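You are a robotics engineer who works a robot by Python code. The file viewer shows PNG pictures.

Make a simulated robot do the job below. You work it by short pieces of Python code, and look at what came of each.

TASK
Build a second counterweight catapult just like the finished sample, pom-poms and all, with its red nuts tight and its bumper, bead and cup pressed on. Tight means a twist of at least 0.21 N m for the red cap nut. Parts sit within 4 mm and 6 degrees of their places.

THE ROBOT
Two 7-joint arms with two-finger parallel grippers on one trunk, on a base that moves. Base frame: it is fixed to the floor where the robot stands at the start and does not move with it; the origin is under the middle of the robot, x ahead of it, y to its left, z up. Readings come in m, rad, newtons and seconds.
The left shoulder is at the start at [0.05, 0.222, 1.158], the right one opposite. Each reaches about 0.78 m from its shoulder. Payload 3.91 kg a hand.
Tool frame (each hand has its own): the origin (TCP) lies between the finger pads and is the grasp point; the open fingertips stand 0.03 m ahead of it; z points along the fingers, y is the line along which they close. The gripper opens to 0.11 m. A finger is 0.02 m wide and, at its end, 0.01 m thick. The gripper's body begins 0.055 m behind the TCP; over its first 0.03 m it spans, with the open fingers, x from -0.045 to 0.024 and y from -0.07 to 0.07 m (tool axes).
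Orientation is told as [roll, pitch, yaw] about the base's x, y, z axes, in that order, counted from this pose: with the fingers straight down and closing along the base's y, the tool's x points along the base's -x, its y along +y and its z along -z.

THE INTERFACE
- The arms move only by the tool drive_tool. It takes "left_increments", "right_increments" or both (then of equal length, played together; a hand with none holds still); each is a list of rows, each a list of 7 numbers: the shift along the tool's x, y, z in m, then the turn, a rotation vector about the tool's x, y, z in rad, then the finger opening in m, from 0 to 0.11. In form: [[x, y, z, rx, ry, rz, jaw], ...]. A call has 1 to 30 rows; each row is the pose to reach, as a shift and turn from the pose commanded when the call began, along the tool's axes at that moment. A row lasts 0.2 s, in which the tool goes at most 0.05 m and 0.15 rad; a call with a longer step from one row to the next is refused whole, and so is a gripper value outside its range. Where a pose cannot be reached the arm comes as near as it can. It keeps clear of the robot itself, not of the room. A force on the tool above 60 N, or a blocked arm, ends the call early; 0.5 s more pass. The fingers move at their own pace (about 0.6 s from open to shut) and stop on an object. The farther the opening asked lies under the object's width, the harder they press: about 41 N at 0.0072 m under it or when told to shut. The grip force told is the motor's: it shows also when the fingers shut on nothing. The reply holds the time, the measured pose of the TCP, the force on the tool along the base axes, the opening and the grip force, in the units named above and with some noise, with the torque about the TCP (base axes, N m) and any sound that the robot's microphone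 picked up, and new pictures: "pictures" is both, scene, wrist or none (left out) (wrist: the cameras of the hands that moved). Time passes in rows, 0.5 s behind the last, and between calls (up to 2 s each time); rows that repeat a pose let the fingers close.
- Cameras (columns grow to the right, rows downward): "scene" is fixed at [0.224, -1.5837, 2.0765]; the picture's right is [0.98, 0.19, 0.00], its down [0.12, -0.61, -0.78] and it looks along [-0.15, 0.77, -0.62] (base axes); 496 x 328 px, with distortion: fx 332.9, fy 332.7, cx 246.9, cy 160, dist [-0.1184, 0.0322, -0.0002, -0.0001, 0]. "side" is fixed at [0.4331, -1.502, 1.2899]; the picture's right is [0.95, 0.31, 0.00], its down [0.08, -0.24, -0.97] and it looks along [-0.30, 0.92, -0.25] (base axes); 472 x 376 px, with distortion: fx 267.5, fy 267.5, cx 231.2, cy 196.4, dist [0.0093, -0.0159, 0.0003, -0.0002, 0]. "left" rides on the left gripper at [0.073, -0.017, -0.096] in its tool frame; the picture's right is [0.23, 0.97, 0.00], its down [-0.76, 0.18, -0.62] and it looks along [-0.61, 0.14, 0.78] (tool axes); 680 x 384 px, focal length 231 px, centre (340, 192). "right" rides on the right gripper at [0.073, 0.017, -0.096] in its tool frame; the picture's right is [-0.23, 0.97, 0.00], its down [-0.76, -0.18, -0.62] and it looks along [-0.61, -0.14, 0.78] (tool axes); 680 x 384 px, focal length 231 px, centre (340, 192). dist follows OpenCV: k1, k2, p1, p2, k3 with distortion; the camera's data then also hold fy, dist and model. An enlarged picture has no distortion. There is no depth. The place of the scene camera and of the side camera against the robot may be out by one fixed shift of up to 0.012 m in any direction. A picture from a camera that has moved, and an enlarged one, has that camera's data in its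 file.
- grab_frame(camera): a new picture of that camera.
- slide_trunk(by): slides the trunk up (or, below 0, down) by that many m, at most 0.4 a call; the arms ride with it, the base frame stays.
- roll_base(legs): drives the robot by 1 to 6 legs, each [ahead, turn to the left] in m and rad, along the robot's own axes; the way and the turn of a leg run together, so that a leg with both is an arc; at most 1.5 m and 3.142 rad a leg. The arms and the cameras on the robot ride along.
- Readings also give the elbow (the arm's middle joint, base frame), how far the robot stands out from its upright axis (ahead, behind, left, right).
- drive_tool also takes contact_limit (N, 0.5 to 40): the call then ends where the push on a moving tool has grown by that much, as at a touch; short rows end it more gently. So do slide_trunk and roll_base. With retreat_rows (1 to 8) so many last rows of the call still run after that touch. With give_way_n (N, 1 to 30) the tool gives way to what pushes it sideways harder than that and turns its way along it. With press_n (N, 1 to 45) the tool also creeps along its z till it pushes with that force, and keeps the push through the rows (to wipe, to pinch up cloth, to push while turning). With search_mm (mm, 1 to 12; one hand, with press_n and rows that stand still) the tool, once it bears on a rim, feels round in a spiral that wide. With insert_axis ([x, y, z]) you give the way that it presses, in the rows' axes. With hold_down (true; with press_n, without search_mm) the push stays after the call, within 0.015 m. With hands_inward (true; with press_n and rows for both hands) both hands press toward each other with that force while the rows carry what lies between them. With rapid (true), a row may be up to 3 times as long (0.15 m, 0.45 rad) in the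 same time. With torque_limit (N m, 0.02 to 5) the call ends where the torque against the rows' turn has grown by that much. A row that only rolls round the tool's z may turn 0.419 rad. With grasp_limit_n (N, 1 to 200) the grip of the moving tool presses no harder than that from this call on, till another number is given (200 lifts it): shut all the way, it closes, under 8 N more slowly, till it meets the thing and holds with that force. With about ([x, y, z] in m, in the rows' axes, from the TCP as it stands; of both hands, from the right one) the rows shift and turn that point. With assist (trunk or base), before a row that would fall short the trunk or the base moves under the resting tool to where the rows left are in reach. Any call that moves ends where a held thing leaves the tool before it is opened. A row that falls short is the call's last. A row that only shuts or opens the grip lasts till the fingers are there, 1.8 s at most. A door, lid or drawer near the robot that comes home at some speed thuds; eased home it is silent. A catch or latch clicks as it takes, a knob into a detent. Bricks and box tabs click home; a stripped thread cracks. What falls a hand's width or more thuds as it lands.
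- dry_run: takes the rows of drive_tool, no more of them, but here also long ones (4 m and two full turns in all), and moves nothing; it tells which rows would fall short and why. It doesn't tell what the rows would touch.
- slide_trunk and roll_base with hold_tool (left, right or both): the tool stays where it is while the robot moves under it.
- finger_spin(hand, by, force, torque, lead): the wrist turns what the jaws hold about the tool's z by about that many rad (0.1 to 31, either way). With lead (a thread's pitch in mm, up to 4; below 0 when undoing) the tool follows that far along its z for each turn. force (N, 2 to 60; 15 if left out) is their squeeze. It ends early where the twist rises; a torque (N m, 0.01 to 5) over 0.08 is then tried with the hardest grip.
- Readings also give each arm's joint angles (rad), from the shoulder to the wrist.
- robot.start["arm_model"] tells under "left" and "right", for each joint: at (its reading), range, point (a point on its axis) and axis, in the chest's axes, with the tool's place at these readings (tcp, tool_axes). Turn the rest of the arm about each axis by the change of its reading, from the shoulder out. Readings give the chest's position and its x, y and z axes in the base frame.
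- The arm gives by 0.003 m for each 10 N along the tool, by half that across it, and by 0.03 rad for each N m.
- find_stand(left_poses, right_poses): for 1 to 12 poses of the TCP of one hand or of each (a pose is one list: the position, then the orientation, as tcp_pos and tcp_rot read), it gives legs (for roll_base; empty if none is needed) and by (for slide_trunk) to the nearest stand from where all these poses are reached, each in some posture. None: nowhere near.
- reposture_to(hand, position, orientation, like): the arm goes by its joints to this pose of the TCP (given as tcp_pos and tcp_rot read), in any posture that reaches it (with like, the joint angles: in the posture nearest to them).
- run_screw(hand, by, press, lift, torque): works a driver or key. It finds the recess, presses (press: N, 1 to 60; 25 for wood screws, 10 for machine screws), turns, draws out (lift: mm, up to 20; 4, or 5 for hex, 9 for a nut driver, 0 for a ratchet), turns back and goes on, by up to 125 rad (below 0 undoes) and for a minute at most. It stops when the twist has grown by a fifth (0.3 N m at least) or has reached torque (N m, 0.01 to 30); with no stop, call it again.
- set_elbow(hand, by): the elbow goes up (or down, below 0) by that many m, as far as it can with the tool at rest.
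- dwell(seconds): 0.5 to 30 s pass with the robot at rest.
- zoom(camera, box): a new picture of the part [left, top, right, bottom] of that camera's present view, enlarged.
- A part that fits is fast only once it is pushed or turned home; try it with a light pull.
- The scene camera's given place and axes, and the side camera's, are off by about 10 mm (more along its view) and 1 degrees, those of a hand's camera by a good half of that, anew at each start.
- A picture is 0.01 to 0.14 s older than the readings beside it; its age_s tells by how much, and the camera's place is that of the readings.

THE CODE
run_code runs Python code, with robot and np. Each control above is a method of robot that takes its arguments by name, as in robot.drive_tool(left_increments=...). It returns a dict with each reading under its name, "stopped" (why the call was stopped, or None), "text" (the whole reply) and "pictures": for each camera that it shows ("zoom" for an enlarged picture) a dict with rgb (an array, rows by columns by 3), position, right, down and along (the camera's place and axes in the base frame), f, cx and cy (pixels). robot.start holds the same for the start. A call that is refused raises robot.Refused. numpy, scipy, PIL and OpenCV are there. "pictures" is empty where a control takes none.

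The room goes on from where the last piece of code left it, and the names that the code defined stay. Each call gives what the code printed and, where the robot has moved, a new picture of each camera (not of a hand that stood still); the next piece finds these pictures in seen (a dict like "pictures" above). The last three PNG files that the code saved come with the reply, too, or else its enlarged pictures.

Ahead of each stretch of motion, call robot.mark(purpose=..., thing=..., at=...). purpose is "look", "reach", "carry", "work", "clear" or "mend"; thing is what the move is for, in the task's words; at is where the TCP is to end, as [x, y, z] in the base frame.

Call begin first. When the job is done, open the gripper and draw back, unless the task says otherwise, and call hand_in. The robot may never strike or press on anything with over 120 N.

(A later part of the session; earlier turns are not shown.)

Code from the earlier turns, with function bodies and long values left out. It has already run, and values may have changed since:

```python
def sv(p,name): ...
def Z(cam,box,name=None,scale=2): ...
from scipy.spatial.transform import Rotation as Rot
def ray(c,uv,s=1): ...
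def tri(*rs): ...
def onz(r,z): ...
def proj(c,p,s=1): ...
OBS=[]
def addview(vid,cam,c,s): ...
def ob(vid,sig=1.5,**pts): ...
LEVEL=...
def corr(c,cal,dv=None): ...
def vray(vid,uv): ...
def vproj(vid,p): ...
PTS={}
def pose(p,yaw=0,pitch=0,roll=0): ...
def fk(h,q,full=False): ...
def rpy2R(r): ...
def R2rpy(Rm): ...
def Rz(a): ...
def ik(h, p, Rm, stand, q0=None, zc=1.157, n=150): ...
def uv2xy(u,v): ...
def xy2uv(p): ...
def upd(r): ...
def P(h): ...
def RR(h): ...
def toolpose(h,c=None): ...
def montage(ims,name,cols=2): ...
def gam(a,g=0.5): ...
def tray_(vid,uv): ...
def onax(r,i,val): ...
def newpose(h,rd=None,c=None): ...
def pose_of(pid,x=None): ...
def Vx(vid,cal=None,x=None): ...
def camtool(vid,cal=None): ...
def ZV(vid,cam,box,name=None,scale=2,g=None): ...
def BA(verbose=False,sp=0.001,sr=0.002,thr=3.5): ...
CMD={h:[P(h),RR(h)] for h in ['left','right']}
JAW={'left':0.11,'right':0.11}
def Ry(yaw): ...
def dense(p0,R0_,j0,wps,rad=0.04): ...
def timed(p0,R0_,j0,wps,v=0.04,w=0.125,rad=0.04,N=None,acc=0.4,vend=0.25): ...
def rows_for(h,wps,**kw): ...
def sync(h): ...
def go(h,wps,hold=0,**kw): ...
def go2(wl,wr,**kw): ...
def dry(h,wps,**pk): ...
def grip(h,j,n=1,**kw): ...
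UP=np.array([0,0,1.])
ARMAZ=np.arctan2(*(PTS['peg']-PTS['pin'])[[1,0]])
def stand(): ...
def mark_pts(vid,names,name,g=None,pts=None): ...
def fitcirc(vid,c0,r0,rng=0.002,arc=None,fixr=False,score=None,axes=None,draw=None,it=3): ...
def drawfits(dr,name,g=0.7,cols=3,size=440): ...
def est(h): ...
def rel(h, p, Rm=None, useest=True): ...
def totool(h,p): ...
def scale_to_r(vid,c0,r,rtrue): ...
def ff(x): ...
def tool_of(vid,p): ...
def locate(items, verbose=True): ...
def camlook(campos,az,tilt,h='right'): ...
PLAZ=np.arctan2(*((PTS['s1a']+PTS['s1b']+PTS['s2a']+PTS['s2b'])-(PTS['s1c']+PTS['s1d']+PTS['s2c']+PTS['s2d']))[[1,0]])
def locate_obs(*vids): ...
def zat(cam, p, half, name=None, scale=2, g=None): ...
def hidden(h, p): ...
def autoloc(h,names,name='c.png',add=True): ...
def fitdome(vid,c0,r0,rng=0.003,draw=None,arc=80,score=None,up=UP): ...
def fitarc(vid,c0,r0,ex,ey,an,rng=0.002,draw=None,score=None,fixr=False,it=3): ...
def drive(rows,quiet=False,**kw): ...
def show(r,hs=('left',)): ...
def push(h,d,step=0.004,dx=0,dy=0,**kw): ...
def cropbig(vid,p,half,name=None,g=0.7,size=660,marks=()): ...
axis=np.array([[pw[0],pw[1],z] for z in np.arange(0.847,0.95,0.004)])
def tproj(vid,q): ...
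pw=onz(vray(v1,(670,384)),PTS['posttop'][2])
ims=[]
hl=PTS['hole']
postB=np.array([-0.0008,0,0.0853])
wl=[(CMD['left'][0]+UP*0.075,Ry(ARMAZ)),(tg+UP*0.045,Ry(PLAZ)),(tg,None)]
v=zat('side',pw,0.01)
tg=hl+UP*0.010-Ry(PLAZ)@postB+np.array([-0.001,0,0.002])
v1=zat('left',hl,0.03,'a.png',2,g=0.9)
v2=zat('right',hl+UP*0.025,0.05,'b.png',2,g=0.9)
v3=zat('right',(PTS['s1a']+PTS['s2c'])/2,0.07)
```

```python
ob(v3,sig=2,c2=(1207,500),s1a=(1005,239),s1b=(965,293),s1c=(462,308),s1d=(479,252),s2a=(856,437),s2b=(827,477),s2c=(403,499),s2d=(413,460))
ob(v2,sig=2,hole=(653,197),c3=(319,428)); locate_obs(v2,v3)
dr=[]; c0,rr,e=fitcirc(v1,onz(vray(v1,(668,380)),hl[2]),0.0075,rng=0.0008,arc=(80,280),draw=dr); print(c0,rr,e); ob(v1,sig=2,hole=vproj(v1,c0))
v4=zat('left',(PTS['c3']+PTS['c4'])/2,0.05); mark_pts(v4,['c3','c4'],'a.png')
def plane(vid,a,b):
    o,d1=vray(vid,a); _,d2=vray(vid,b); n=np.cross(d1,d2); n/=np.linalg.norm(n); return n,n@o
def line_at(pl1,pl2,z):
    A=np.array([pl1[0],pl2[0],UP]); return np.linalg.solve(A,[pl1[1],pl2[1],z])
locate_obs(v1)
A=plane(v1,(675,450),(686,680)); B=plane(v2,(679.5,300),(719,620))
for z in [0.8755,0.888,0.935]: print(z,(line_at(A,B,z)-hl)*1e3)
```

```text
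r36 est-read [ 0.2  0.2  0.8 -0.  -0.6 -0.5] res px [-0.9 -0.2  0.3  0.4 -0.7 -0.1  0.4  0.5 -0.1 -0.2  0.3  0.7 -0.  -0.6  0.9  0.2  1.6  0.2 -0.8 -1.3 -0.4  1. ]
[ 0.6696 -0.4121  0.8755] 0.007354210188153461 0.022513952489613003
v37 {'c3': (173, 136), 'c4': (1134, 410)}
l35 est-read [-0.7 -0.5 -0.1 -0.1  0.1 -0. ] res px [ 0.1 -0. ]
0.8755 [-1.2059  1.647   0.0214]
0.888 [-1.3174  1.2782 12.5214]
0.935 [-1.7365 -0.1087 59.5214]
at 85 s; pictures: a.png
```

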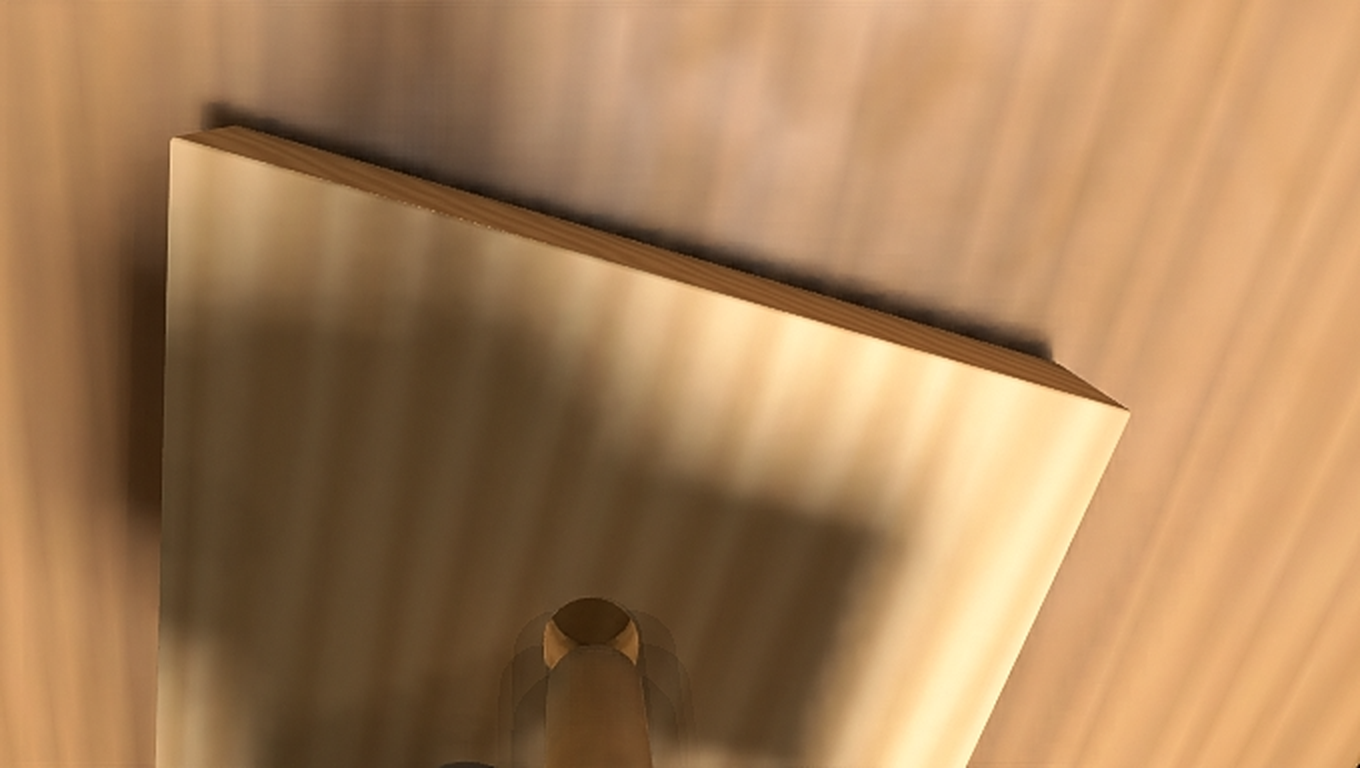

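```python
def turn_about(h,pivot,rv,shift):
    Rr=Rot.from_rotvec(rv).as_matrix(); pe,Re=est(h)
    return CMD[h][0]+(Rr@(pe-pivot)+pivot-pe)+shift, Rr@CMD[h][1]
foot=line_at(A,B,0.888); dn=line_at(A,B,0.888)-line_at(A,B,0.935); dn/=np.linalg.norm(dn)
sh=hl-foot; sh[2]=0
p,Q=turn_about('left',foot,np.cross(dn,-UP)*0.9,sh)
r=go('left',[(p-UP*0.003,Q),(p-UP*0.009,Q)],v=0.006,rad=0.001,pictures='none')
v1=zat('left',hl,0.03,'a.png',2,g=0.8); v2=zat('right',hl+UP*0.025,0.05,'b.png',2,g=0.7)
```

```text
t 85.7 stopped None
  left [ 0.6688 -0.4127  0.963 ] [0.008 0.028 1.708] F [-0.5, -0.3, -0.8] T [0.04, -0.04, 0.02] w 0.0204 g 24.8 q [1.513, 0.017, -1.602, 0.798, -1.578, 1.48, -0.19]
  meas-cmd [-1.2 -0.2 -0.8] [-2.3 -3.9  1.9] chest z 1.1884
at 86 s; pictures: scene, left, side, a.png, b.png
```

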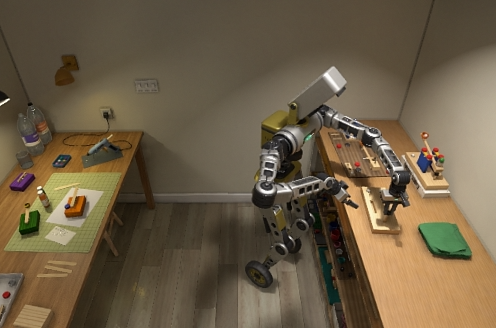

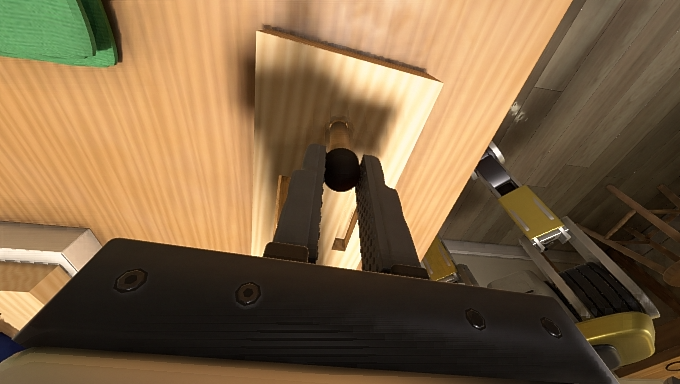

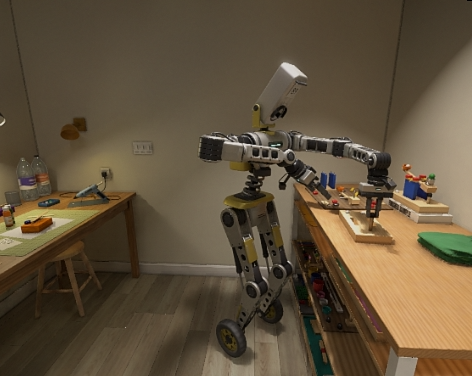

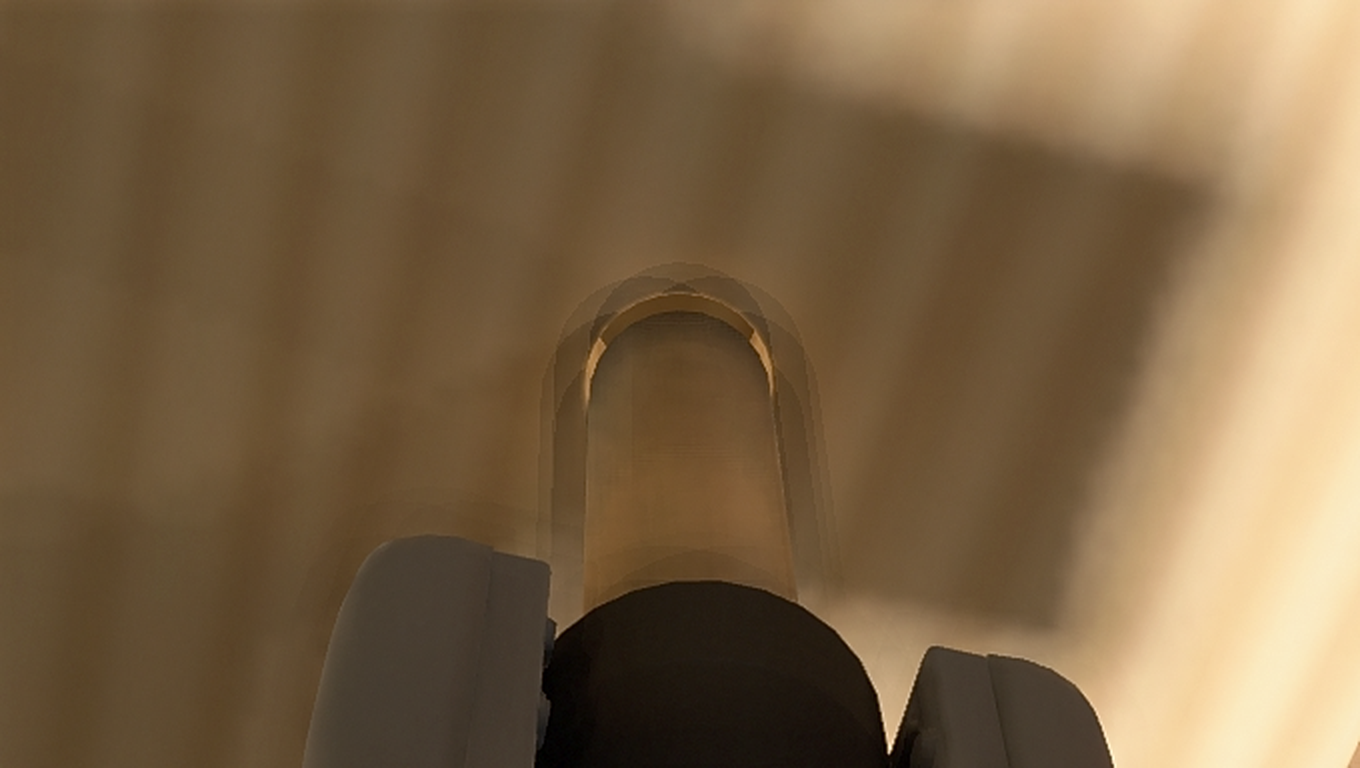

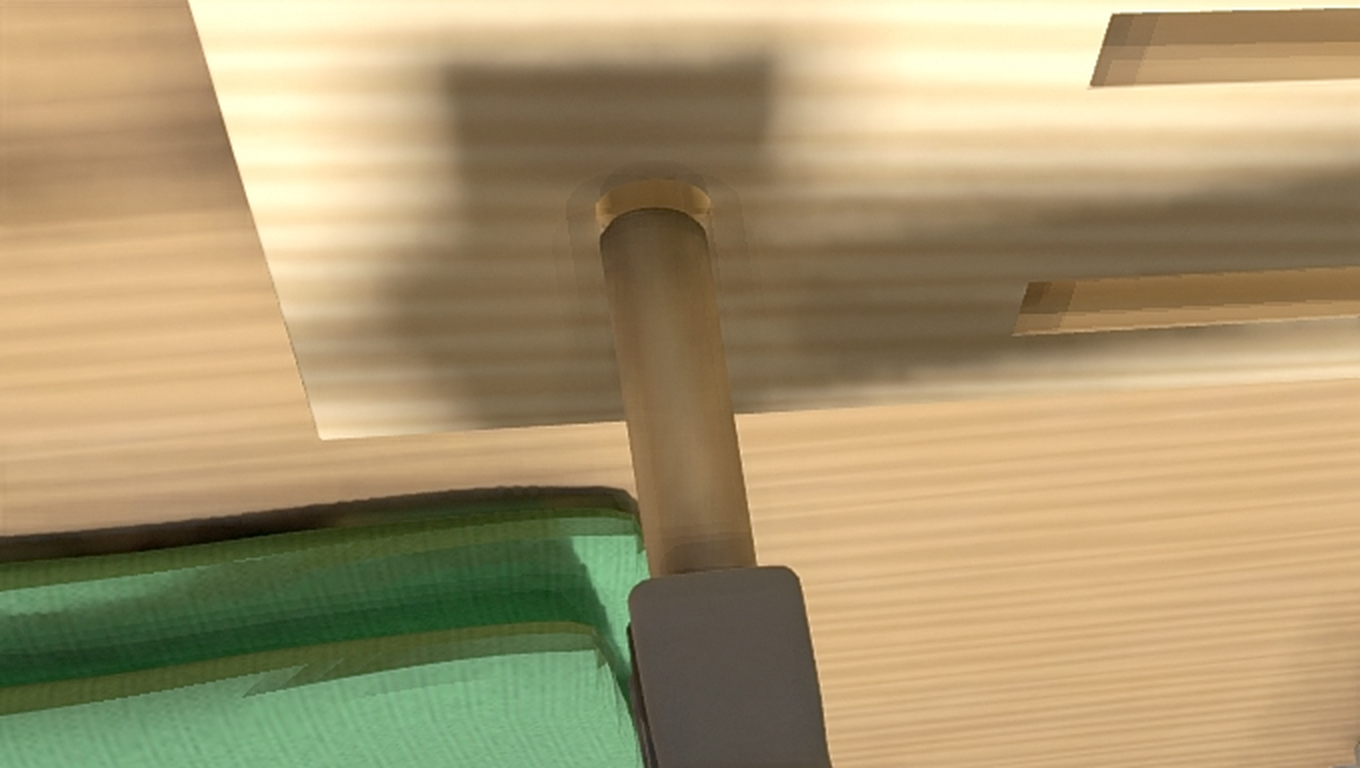

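```python
def down(h,d,step=0.004,shift=(0,0,0),axis=None,**kw):
    ax=-UP if axis is None else np.array(axis); n=int(np.ceil(abs(d)/step)); Rt=CMD[h][1]
    return drive({h:[[*map(float,Rt.T@(ax*d*(i+1)/n+np.array(shift)*min(1,(i+1)/1.5))),0,0,0,JAW[h]] for i in range(n)]},**kw)
r=down('left',0.034,contact_limit=6)
v2=zat('right',hl+UP*0.025,0.05,'b.png',2,g=0.7)
# sample's bumper height above its plate
vs=zat('right',PTS['S_b4'],0.04,'a.png',2,g=0.7)
```

```text
t 88.0 stopped stopped in row 9 (left hand): the force on the tool changed by as much as was asked; the commanded pose now lies on the row's line, as far along as the tool got
  left [ 0.6713 -0.4122  0.9386] [0.009 0.026 1.71 ] F [-1.5, 0.2, 2.0] T [0.0, 0.11, 0.03] w 0.0204 g 24.9 q [1.473, 0.005, -1.614, 0.763, -1.59, 1.445, -0.209]
  meas-cmd [ 1.3  0.3 -0.8] [-0.4 -2.6  3.9] chest z 1.1884
at 88 s; pictures: scene, left, side, b.png, a.png
```

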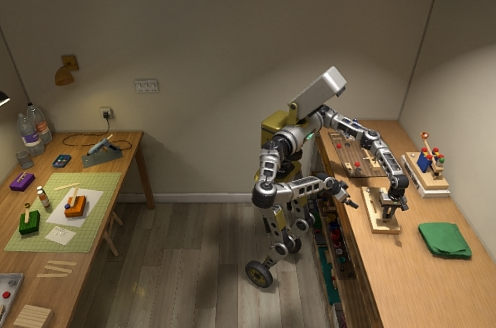

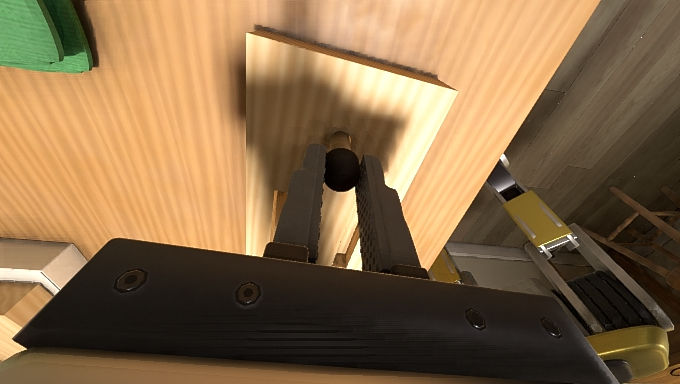

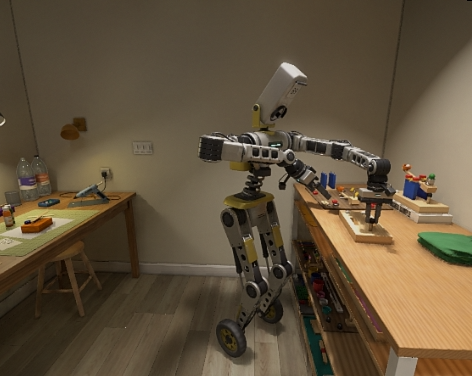

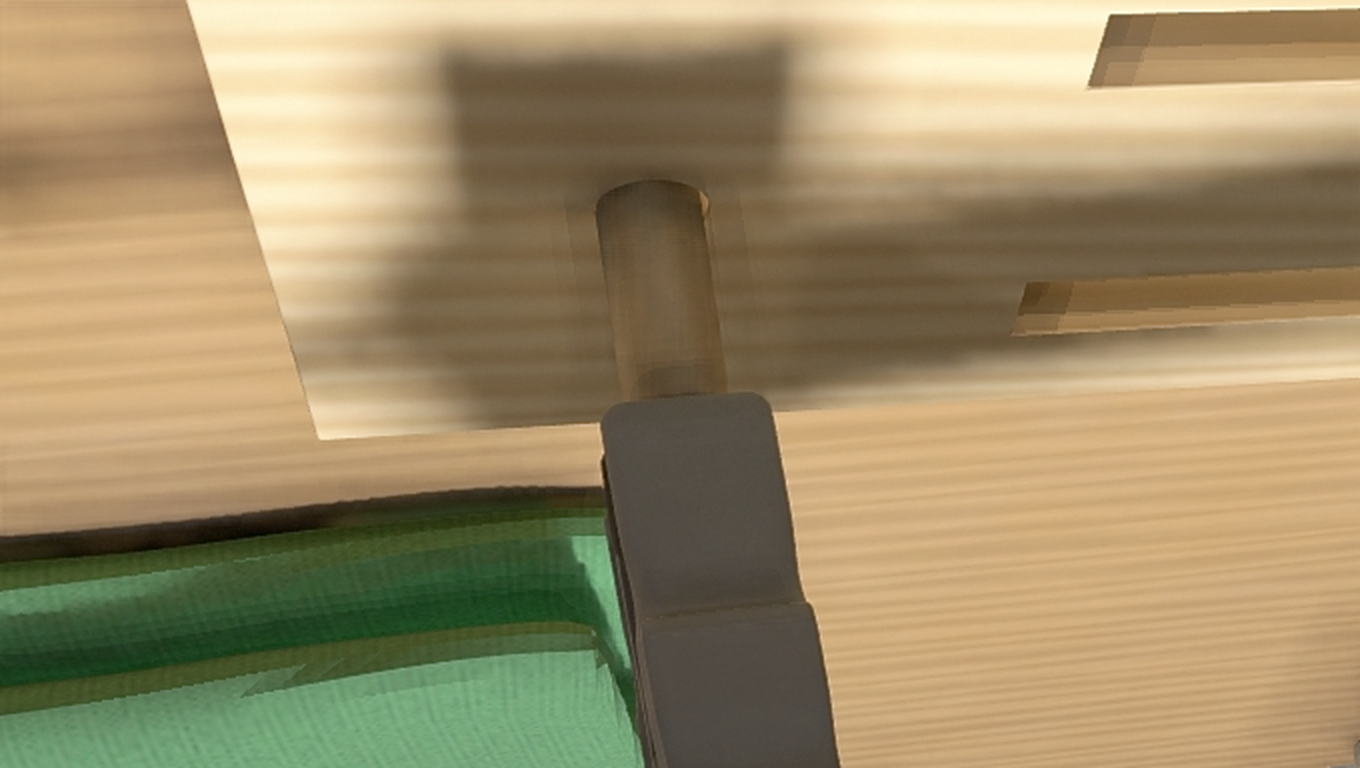

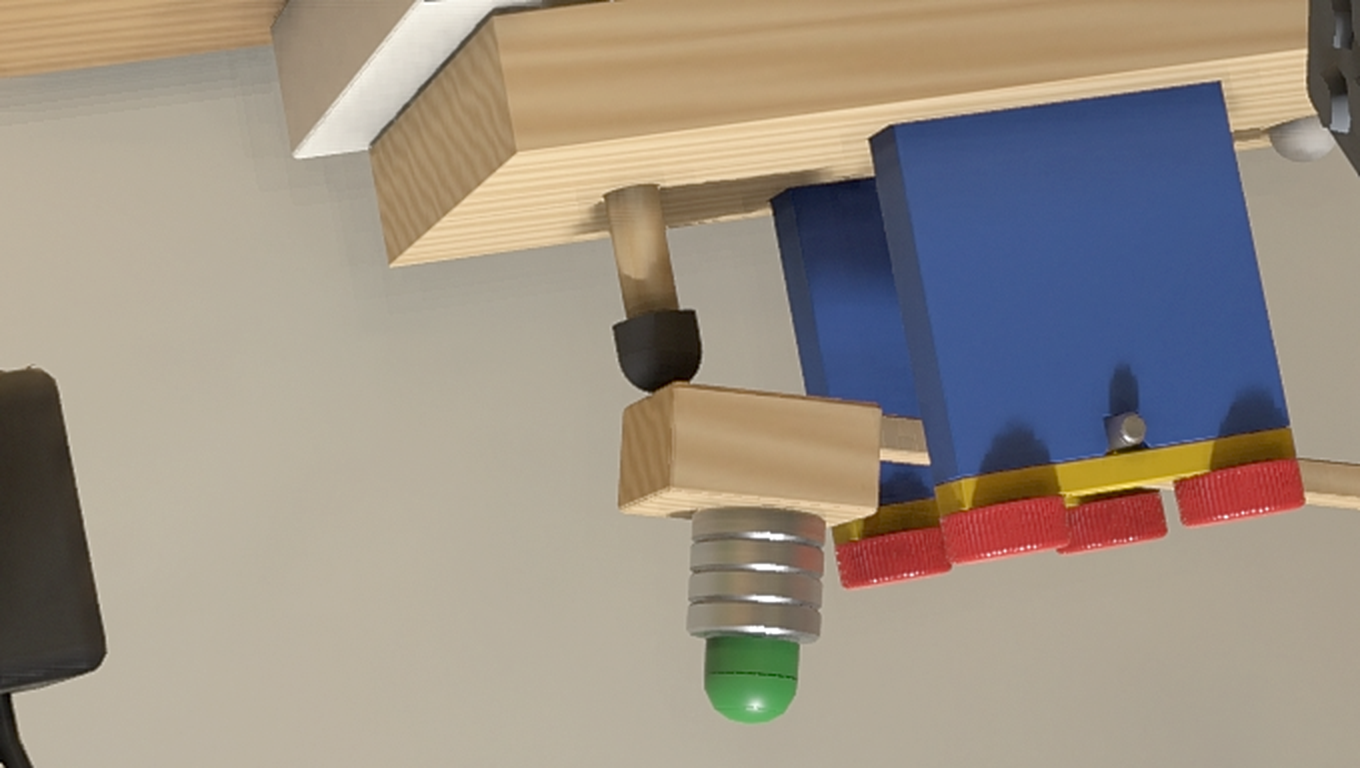

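```python
robot.mark(purpose='clear',thing='stop post with bumper',at=[0.669,-0.412,1.0])
r=grip('left',0.034,pictures='none')
uB=(PTS['stB1']+PTS['stB2'])/2; uA=(PTS['stA1']+PTS['stA2'])/2; print(uA,uB)
tg=np.array([uB[0],uB[1],1.022])
wl=[(CMD['left'][0]+UP*0.08,Ry(PLAZ)),([0.63,0.0,1.06],None),(tg+UP*0.04,Ry(ARMAZ),0.034),(tg,None)]
dry('left',wl,v=0.045)
robot.mark(purpose='reach',thing='blue upright',at=[uB[0],uB[1],0.955])
r=go('left',wl,v=0.045,rad=0.03)
v1=zat('left',uB-UP*0.01,0.045); mark_pts(v1,['stA1','stA2','stB1','stB2','rk1','rk2'],'a.png',0.7)
v2=zat('left',(PTS['rk1']+PTS['rk2'])/2,0.06); mark_pts(v2,PTS,'b.png',0.7)
v3=zat('right',hl+UP*0.025,0.05,'c.png',1.5,g=0.8)
```

```text
t 88.5 stopped None
  left [ 0.6711 -0.4123  0.939 ] [0.009 0.026 1.71 ] F [-0.4, -0.5, 0.0] T [-0.01, -0.03, -0.03] w 0.0341 g 0.0 q [1.471, 0.003, -1.614, 0.757, -1.59, 1.443, -0.215]
  meas-cmd [ 1.1  0.2 -0.4] [-0.4 -2.6  3.9] chest z 1.1884
[0.5029 0.3404 0.9729] [0.5561 0.3541 0.9729]
22 rows: every row is in reach
t 93.3 stopped None
  left [0.5561 0.354  1.0189] [-0.005  0.009  1.832] F [0.5, -0.2, 0.4] T [-0.03, 0.0, 0.0] w 0.0341 g 0.1 q [1.557, 2.196, -1.522, 1.613, -1.553, 1.6, -1.429]
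  meas-cmd [-0.  -0.1 -3.1] [-7.4 -7.2 -2.9] chest z 1.1957
v42 {'stA1': (1269, 270), 'stA2': (1030, 728), 'stB1': (757, 143), 'stB2': (625, 646)}
v43 {'rk1': (949, 345), 'rk2': (399, 203), 'stA1': (1002, 711), 'stB1': (503, 587), 'w3': (1041, 32), 'w4': (96, 192)}
at 93 s; pictures: scene, left, side, a.png, b.png, c.png
```

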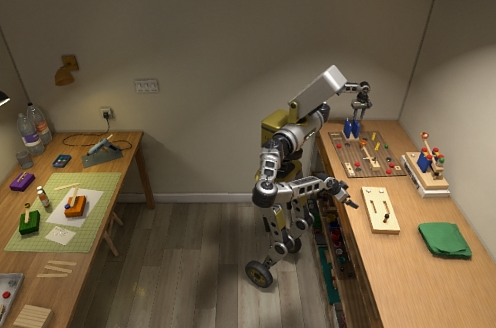

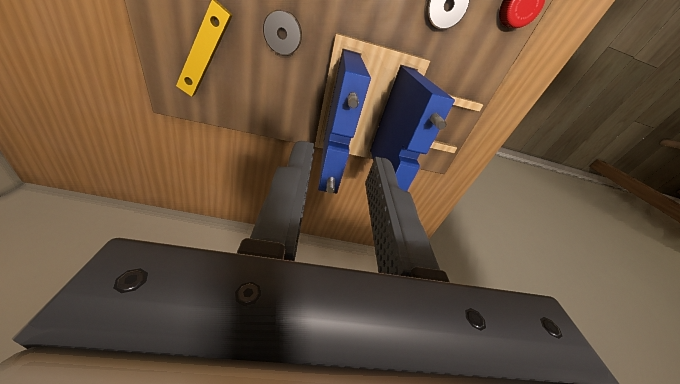

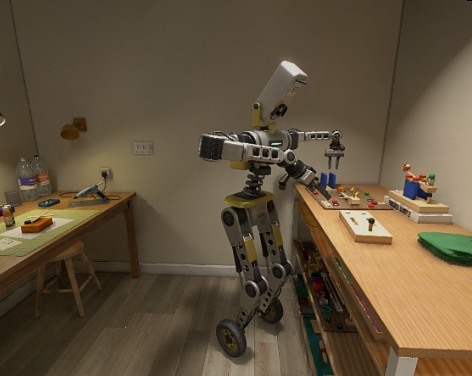

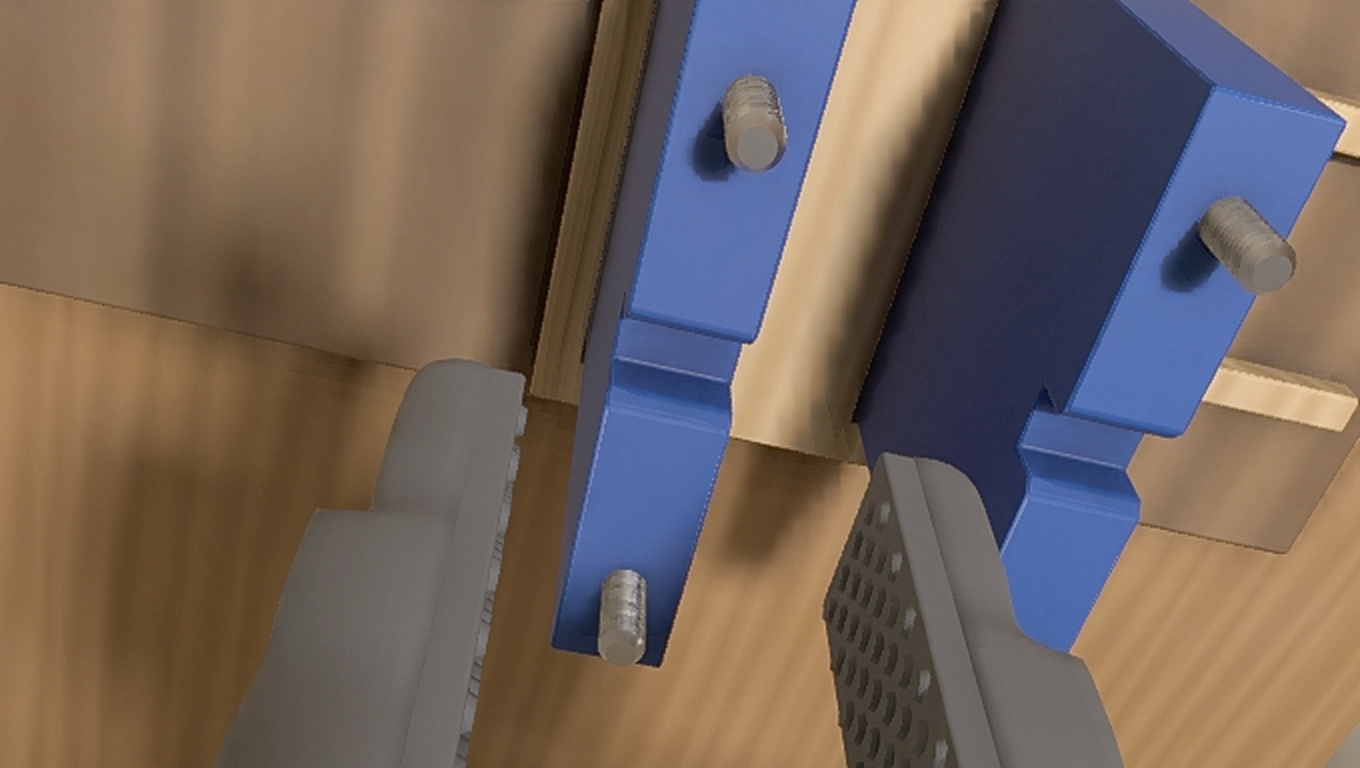

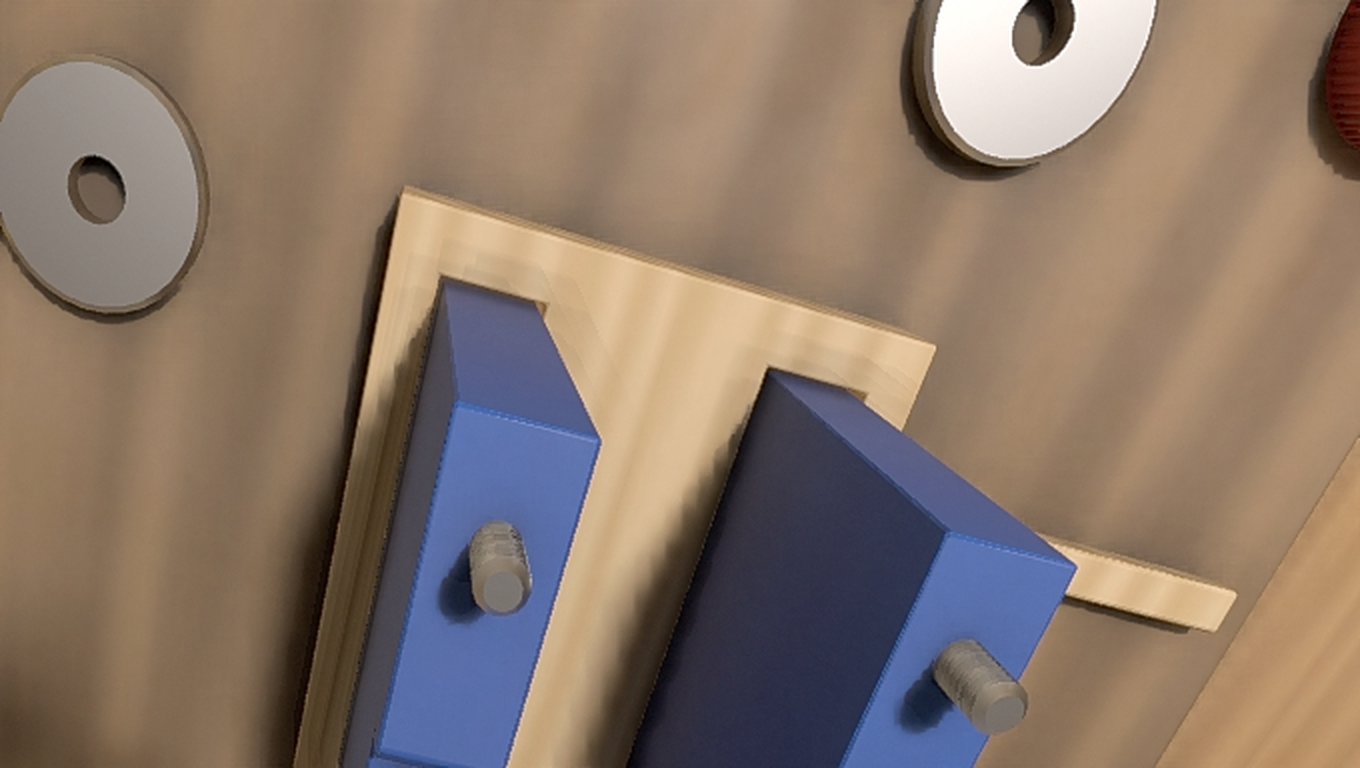

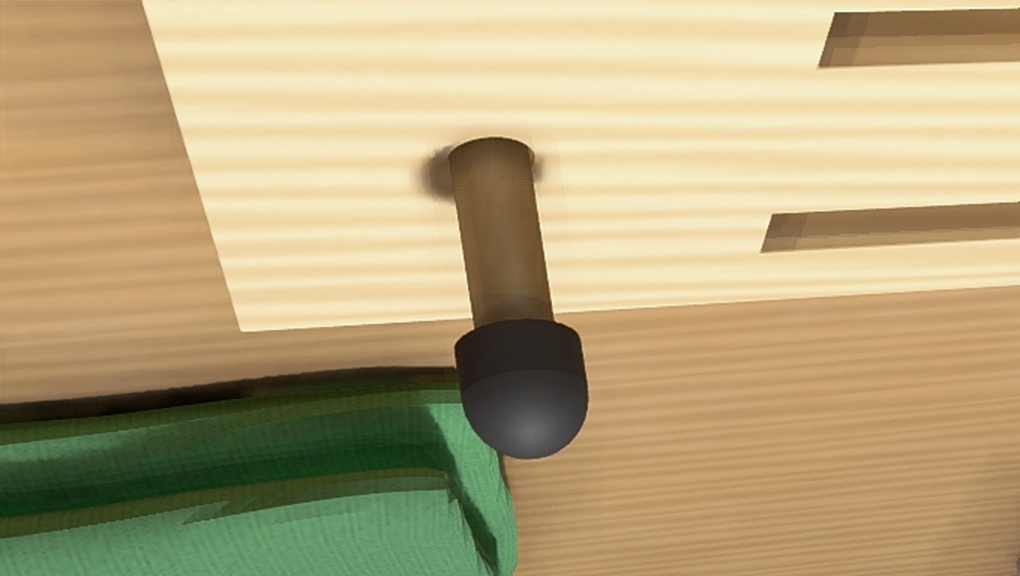

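```python
ob(v1,sig=2,stB1=(758,147),stB2=(622,648),stA1=(1273,272)); ob(v2,sig=2,w4=(97,189),uB1=(602,440),uB2=(456,402),uA1=(1077,568),uA2=(946,532))
ob('z7',sig=2,uB1=(542,232),uB2=(590,228),uA1=(380,236),uA2=(428,233)); ob('f3',sig=3,uB1=(1213,672),uB2=(1113,682)); ob('c1',uB1=(1329,498))
LEVEL['utop']=['uB1','uB2','uA1','uA2']
autoloc('left',['w4','w3','yB1','yB2'],name=None)
BA(False,thr=5)
for n in ['uB1','uB2','uA1','uA2','stA1','stA2','stB1','stB2']: print(n,PTS[n])
zt=PTS['uB1'][2]; c_=[PTS['uB1'],PTS['uB2'],onz(vray(v1,(551,647)),zt),onz(vray(v1,(662,668)),zt)]
uc=np.mean(c_,0); ua=(c_[2]+c_[3]-c_[0]-c_[1])/2; L=np.linalg.norm(ua); ua/=L; print(uc,L,np.arctan2(ua[1],ua[0]),np.linalg.norm(c_[0]-c_[1]),np.linalg.norm(c_[2]-c_[3]))
for uv in [(627,315),(754,344),(606,405),(730,432)]: print('notch',(onz(vray(v1,uv),zt)-uc)@ua)
print('studs',(PTS['stB1']-uc)@ua,(PTS['stB2']-uc)@ua,PTS['stB1'][2]-zt)
print('slot',np.linalg.norm(PTS['s2a']-PTS['s2d']),np.linalg.norm(PTS['s2b']-PTS['s2c']),np.linalg.norm(PTS['s2a']-PTS['s2b']),np.linalg.norm(PTS['s2c']-PTS['s2d']),np.linalg.norm(PTS['s1a']-PTS['s1b']),np.linalg.norm(PTS['s1a']-PTS['s2a']))
print(R2rpy(est('left')[1]),R2rpy(CMD['left'][1]))
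```

```text
w4 [-0.1 -0.2  0. ] 4.54 0.006 True
  w3 [-0.1 -0.6  0. ] 4.53 0.02 True
  yB1 [-0.1 -0.4  0. ] 3.77 0.016 True
  yB2 [-0.1 -0.3  0. ] 3.77 0.035 True
l38 est-read [ 0.   0.4 -0.1  0.4 -0.4 -0.9] res px [ 0.8 -1.6 -0.2  0.7 -0.6  0.2  0.1  0.5]
scene [ 0.0071  0.0002 -0.0021  0.008  -0.0101 -0.0112 -0.0013] sd [0.0023 0.0019 0.0043 0.0009 0.0012 0.001  0.0026]
side [ 0.003  -0.0005 -0.0227 -0.0156  0.0051  0.0089  0.0001] sd [0.0017 0.0012 0.0031 0.0008 0.0013 0.0011 0.0027]
left [-0.0015 -0.0034  0.0077  0.0027  0.0068 -0.0027  0.0017] sd [0.0002 0.0002 0.0004 0.0012 0.001  0.0009 0.0014]
right [ 0.0018 -0.0017  0.0153  0.0027 -0.0002  0.0002  0.0013] sd [0.0002 0.0002 0.0003 0.0012 0.0011 0.0009 0.0014]
 big b2 n1 [ 4.9 -1.4]
 big c1 uB1 [ 16.2 -41.4]
 big f3 uB2 [-26.3   1.5]
 big fR1 finger [ 0.5 -5.4]
rms 2.673763552399585
uB1 [0.5605 0.3092 0.9577]
uB2 [0.5752 0.3135 0.9578]
uA1 [0.5071 0.2952 0.9578]
uA2 [0.5224 0.2992 0.9578]
stA1 [0.5112 0.3093 0.9729]
stA2 [0.4945 0.3713 0.9729]
stB1 [0.5645 0.3238 0.9728]
stB2 [0.548  0.385  0.9729]
[0.5561 0.3548 0.9578] 0.09005248622995013 1.8355456314069352 0.015324081870563817 0.015954780897977614
notch -0.005578639636452194
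notch -0.0054849627326354206
notch 0.00646223182072159
notch 0.006555185962997317
studs -0.03215247969866101 0.03131297993104687 0.015095663801412251
slot 0.09083883895409292 0.09052258872228877 0.016584769243467495 0.016139663524792822 0.01603414083617558 0.06756704622229223
[-0.0053  0.0075  1.8314] [0.     0.     1.8349]
at 93 s; pictures: 327_zoom.png, 330_zoom.png, 333_zoom.png
```

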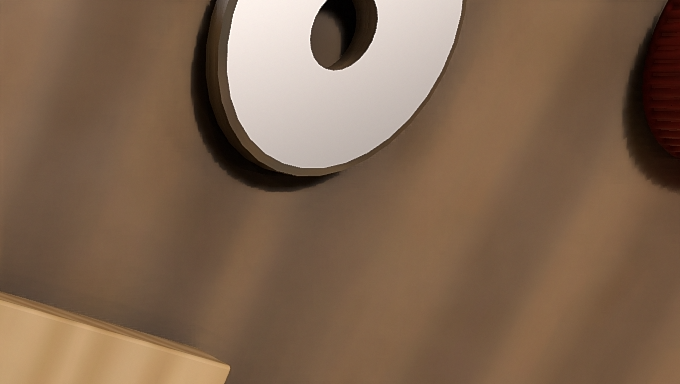

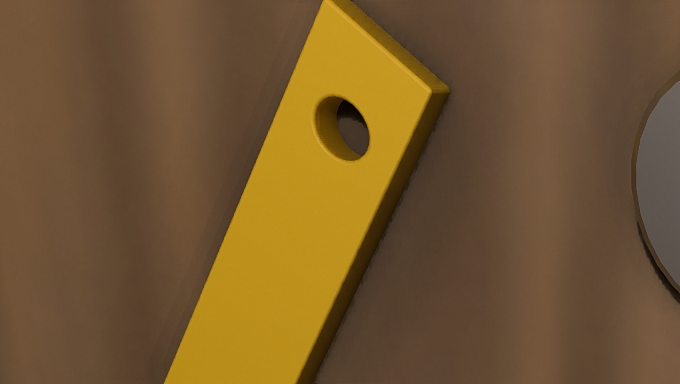

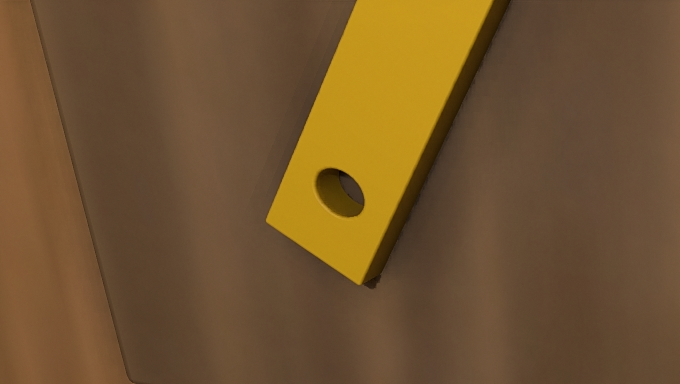

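```python
OBS[:]=[o for o in OBS if (o[0],o[1]) not in [('c1','uB1'),('f3','uB2')]]
CMD['left'][1]=Rot.from_rotvec([-0.004,-0.004,0]).as_matrix()@CMD['left'][1]
p,Q=rel('left',[uc[0],uc[1],0.953],Ry(1.8355))
r=go('left',[(p+UP*0.04,Q,0.03),(p,Q,0.028)],v=0.025,pictures='none')
r=grip('left',0.0,grasp_limit_n=200,n=2)
autoloc('left',['w4','w3','yB1','yB2'],name=None)
print(est('left')[0],R2rpy(est('left')[1]))
vg=zat('left',PTS['uB1']+np.array([0.005,0.015,0]),0.03,'a.png',2,g=0.7)
```

```text
t 94.9 stopped None
  left [0.5575 0.3559 0.9526] [0.006 0.    1.84 ] F [0.4, -0.3, -0.1] T [-0.01, -0.02, -0.01] w 0.0281 g 0.1 q [1.583, 2.173, -1.738, 1.588, -1.581, 1.419, -1.421]
  meas-cmd [ 1.6  0.9 -3.7] [-3.4  2.7  1.1] chest z 1.1934
t 95.7 stopped None
  left [0.5575 0.3559 0.9526] [0.006 0.    1.84 ] F [0.1, -0.8, 0.0] T [-0.01, 0.0, 0.0] w 0.0155 g 40.4 q [1.583, 2.173, -1.738, 1.59, -1.581, 1.419, -1.421]
  meas-cmd [ 1.6  0.9 -3.7] [-3.4  2.7  1.1] chest z 1.1934
  w4 [0.4 0.4 0. ] 4.56 0.009 True
  yB1 [0.4 0.3 0. ] 3.76 0.031 True
  yB2 [0.3 0.3 0. ] 3.74 0.03 True
l39 est-read [-0.4 -0.4  0.1  0.3 -0.1 -0. ] res px [ 0.2 -0.6  0.3  0.6 -0.5 -0.1]
[0.5571 0.3555 0.9527] [ 0.0058 -0.0002  1.84  ]
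at 96 s; pictures: scene, left, side, a.png
```

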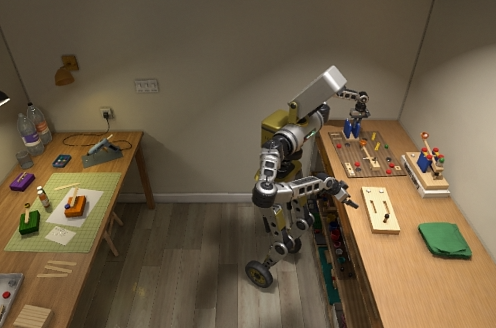

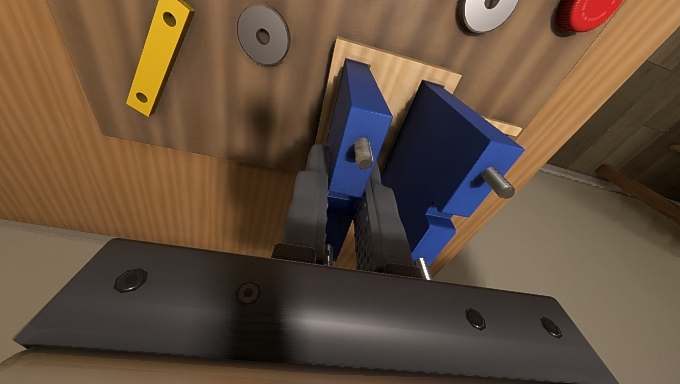

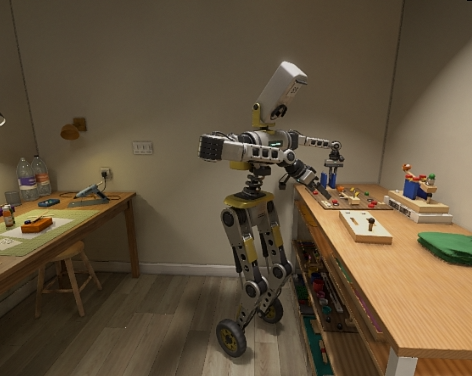

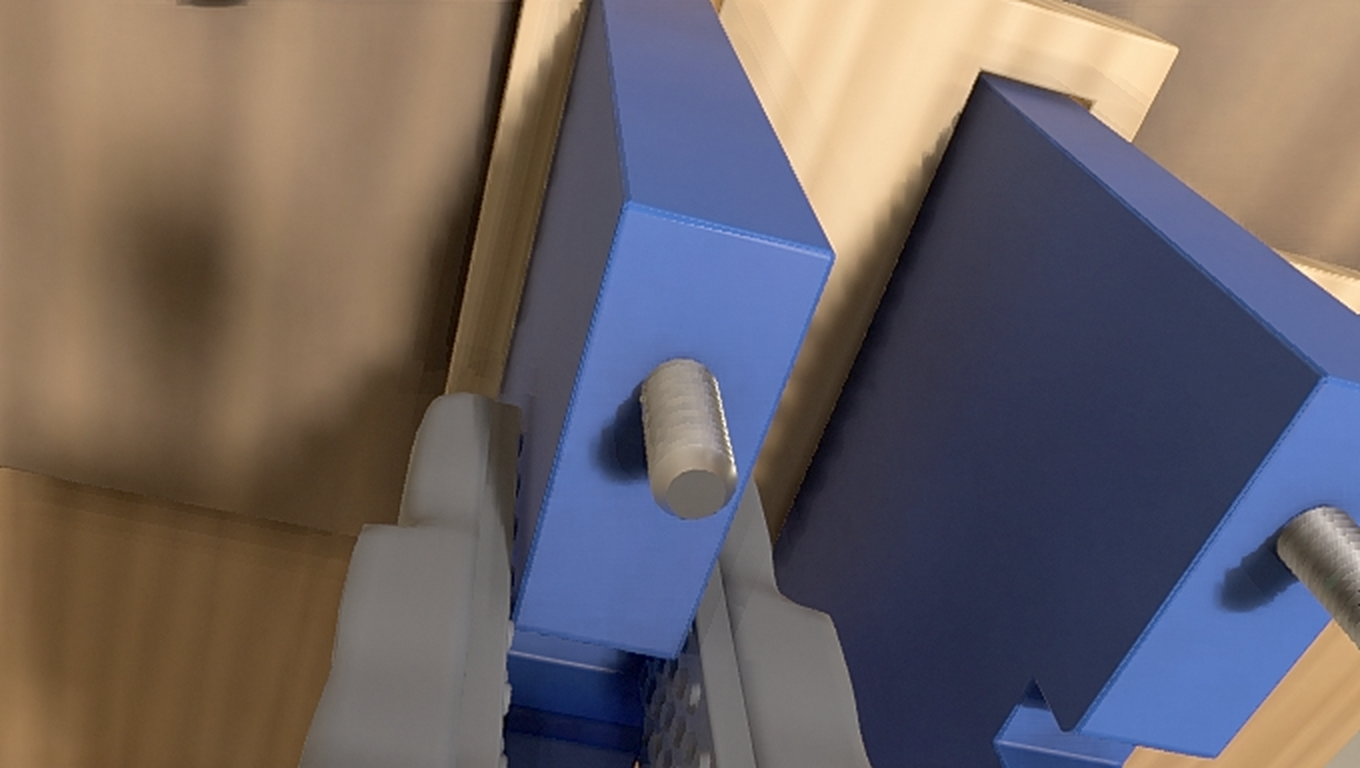

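```python
cs=[tool_of(vg,onz(vray(vg,uv),0.9578)) for uv in [(626,203),(836,255)]]; print(cs,tool_of(vg,onz(vray(vg,(694,494)),0.9729)))
upB=np.array([np.mean(cs,0)[0]-0.04475,0,0.1054]); print(upB)
s2=np.mean([PTS[n] for n in ['s2a','s2b','s2c','s2d']],0); s1=np.mean([PTS[n] for n in ['s1a','s1b','s1c','s1d']],0); print(s1,s2)
PLAZ=np.arctan2(*((PTS['s1a']+PTS['s1b']+PTS['s2a']+PTS['s2b'])-(PTS['s1c']+PTS['s1d']+PTS['s2c']+PTS['s2d']))[[1,0]]); print(PLAZ)
Qn=Ry(PLAZ); tg=s2+UP*0.008-Qn@upB+UP*0.002
p0=CMD['left'][0]
wl=[(p0+UP*0.06,None),(p0+np.array([0.015,-0.06,0.11]),None),(tg+UP*0.075,Qn),(tg,None)]
robot.mark(purpose='carry',thing='blue upright',at=[s2[0],s2[1],0.959])
r=go('left',wl,rad=0.02,hold=1)
v1=zat('left',(PTS['s2c']+PTS['s2d'])/2+UP*0.02,0.03,'a.png',2,g=0.8)
v2=zat('right',s2+UP*0.02,0.05,'b.png',2,g=0.8)
v3=zat('left',(PTS['s1c']+PTS['hole'])/2,0.06); mark_pts(v3,PTS,'c.png')
```

```text
[array([ 0.0452, -0.0076, -0.0051]), array([ 0.0451,  0.0083, -0.0051])] [ 0.0319  0.0002 -0.0202]
[0.0004 0.     0.1054]
[ 0.6225 -0.3181  0.8755] [ 0.6897 -0.309   0.8755]
1.7070866575570043
t 100.7 stopped None
  left [ 0.6902 -0.3099  0.9859] [-0.003 -0.001  1.71 ] F [-0.3, -0.5, -1.7] T [0.03, 0.0, 0.0] w 0.0155 g 41.3 q [1.45, 0.384, -1.433, 1.23, -1.709, 1.62, -0.133]
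  meas-cmd [ 0.5 -1.3 -5. ] [ 1.4 -2.8  2.9] chest z 1.1965
v56 {'s1c': (674, 361), 's1d': (758, 384), 's2a': (265, 738), 's2b': (190, 722), 's2c': (296, 254), 's2d': (390, 279)}
at 101 s; pictures: scene, left, side, a.png, b.png, c.png
```

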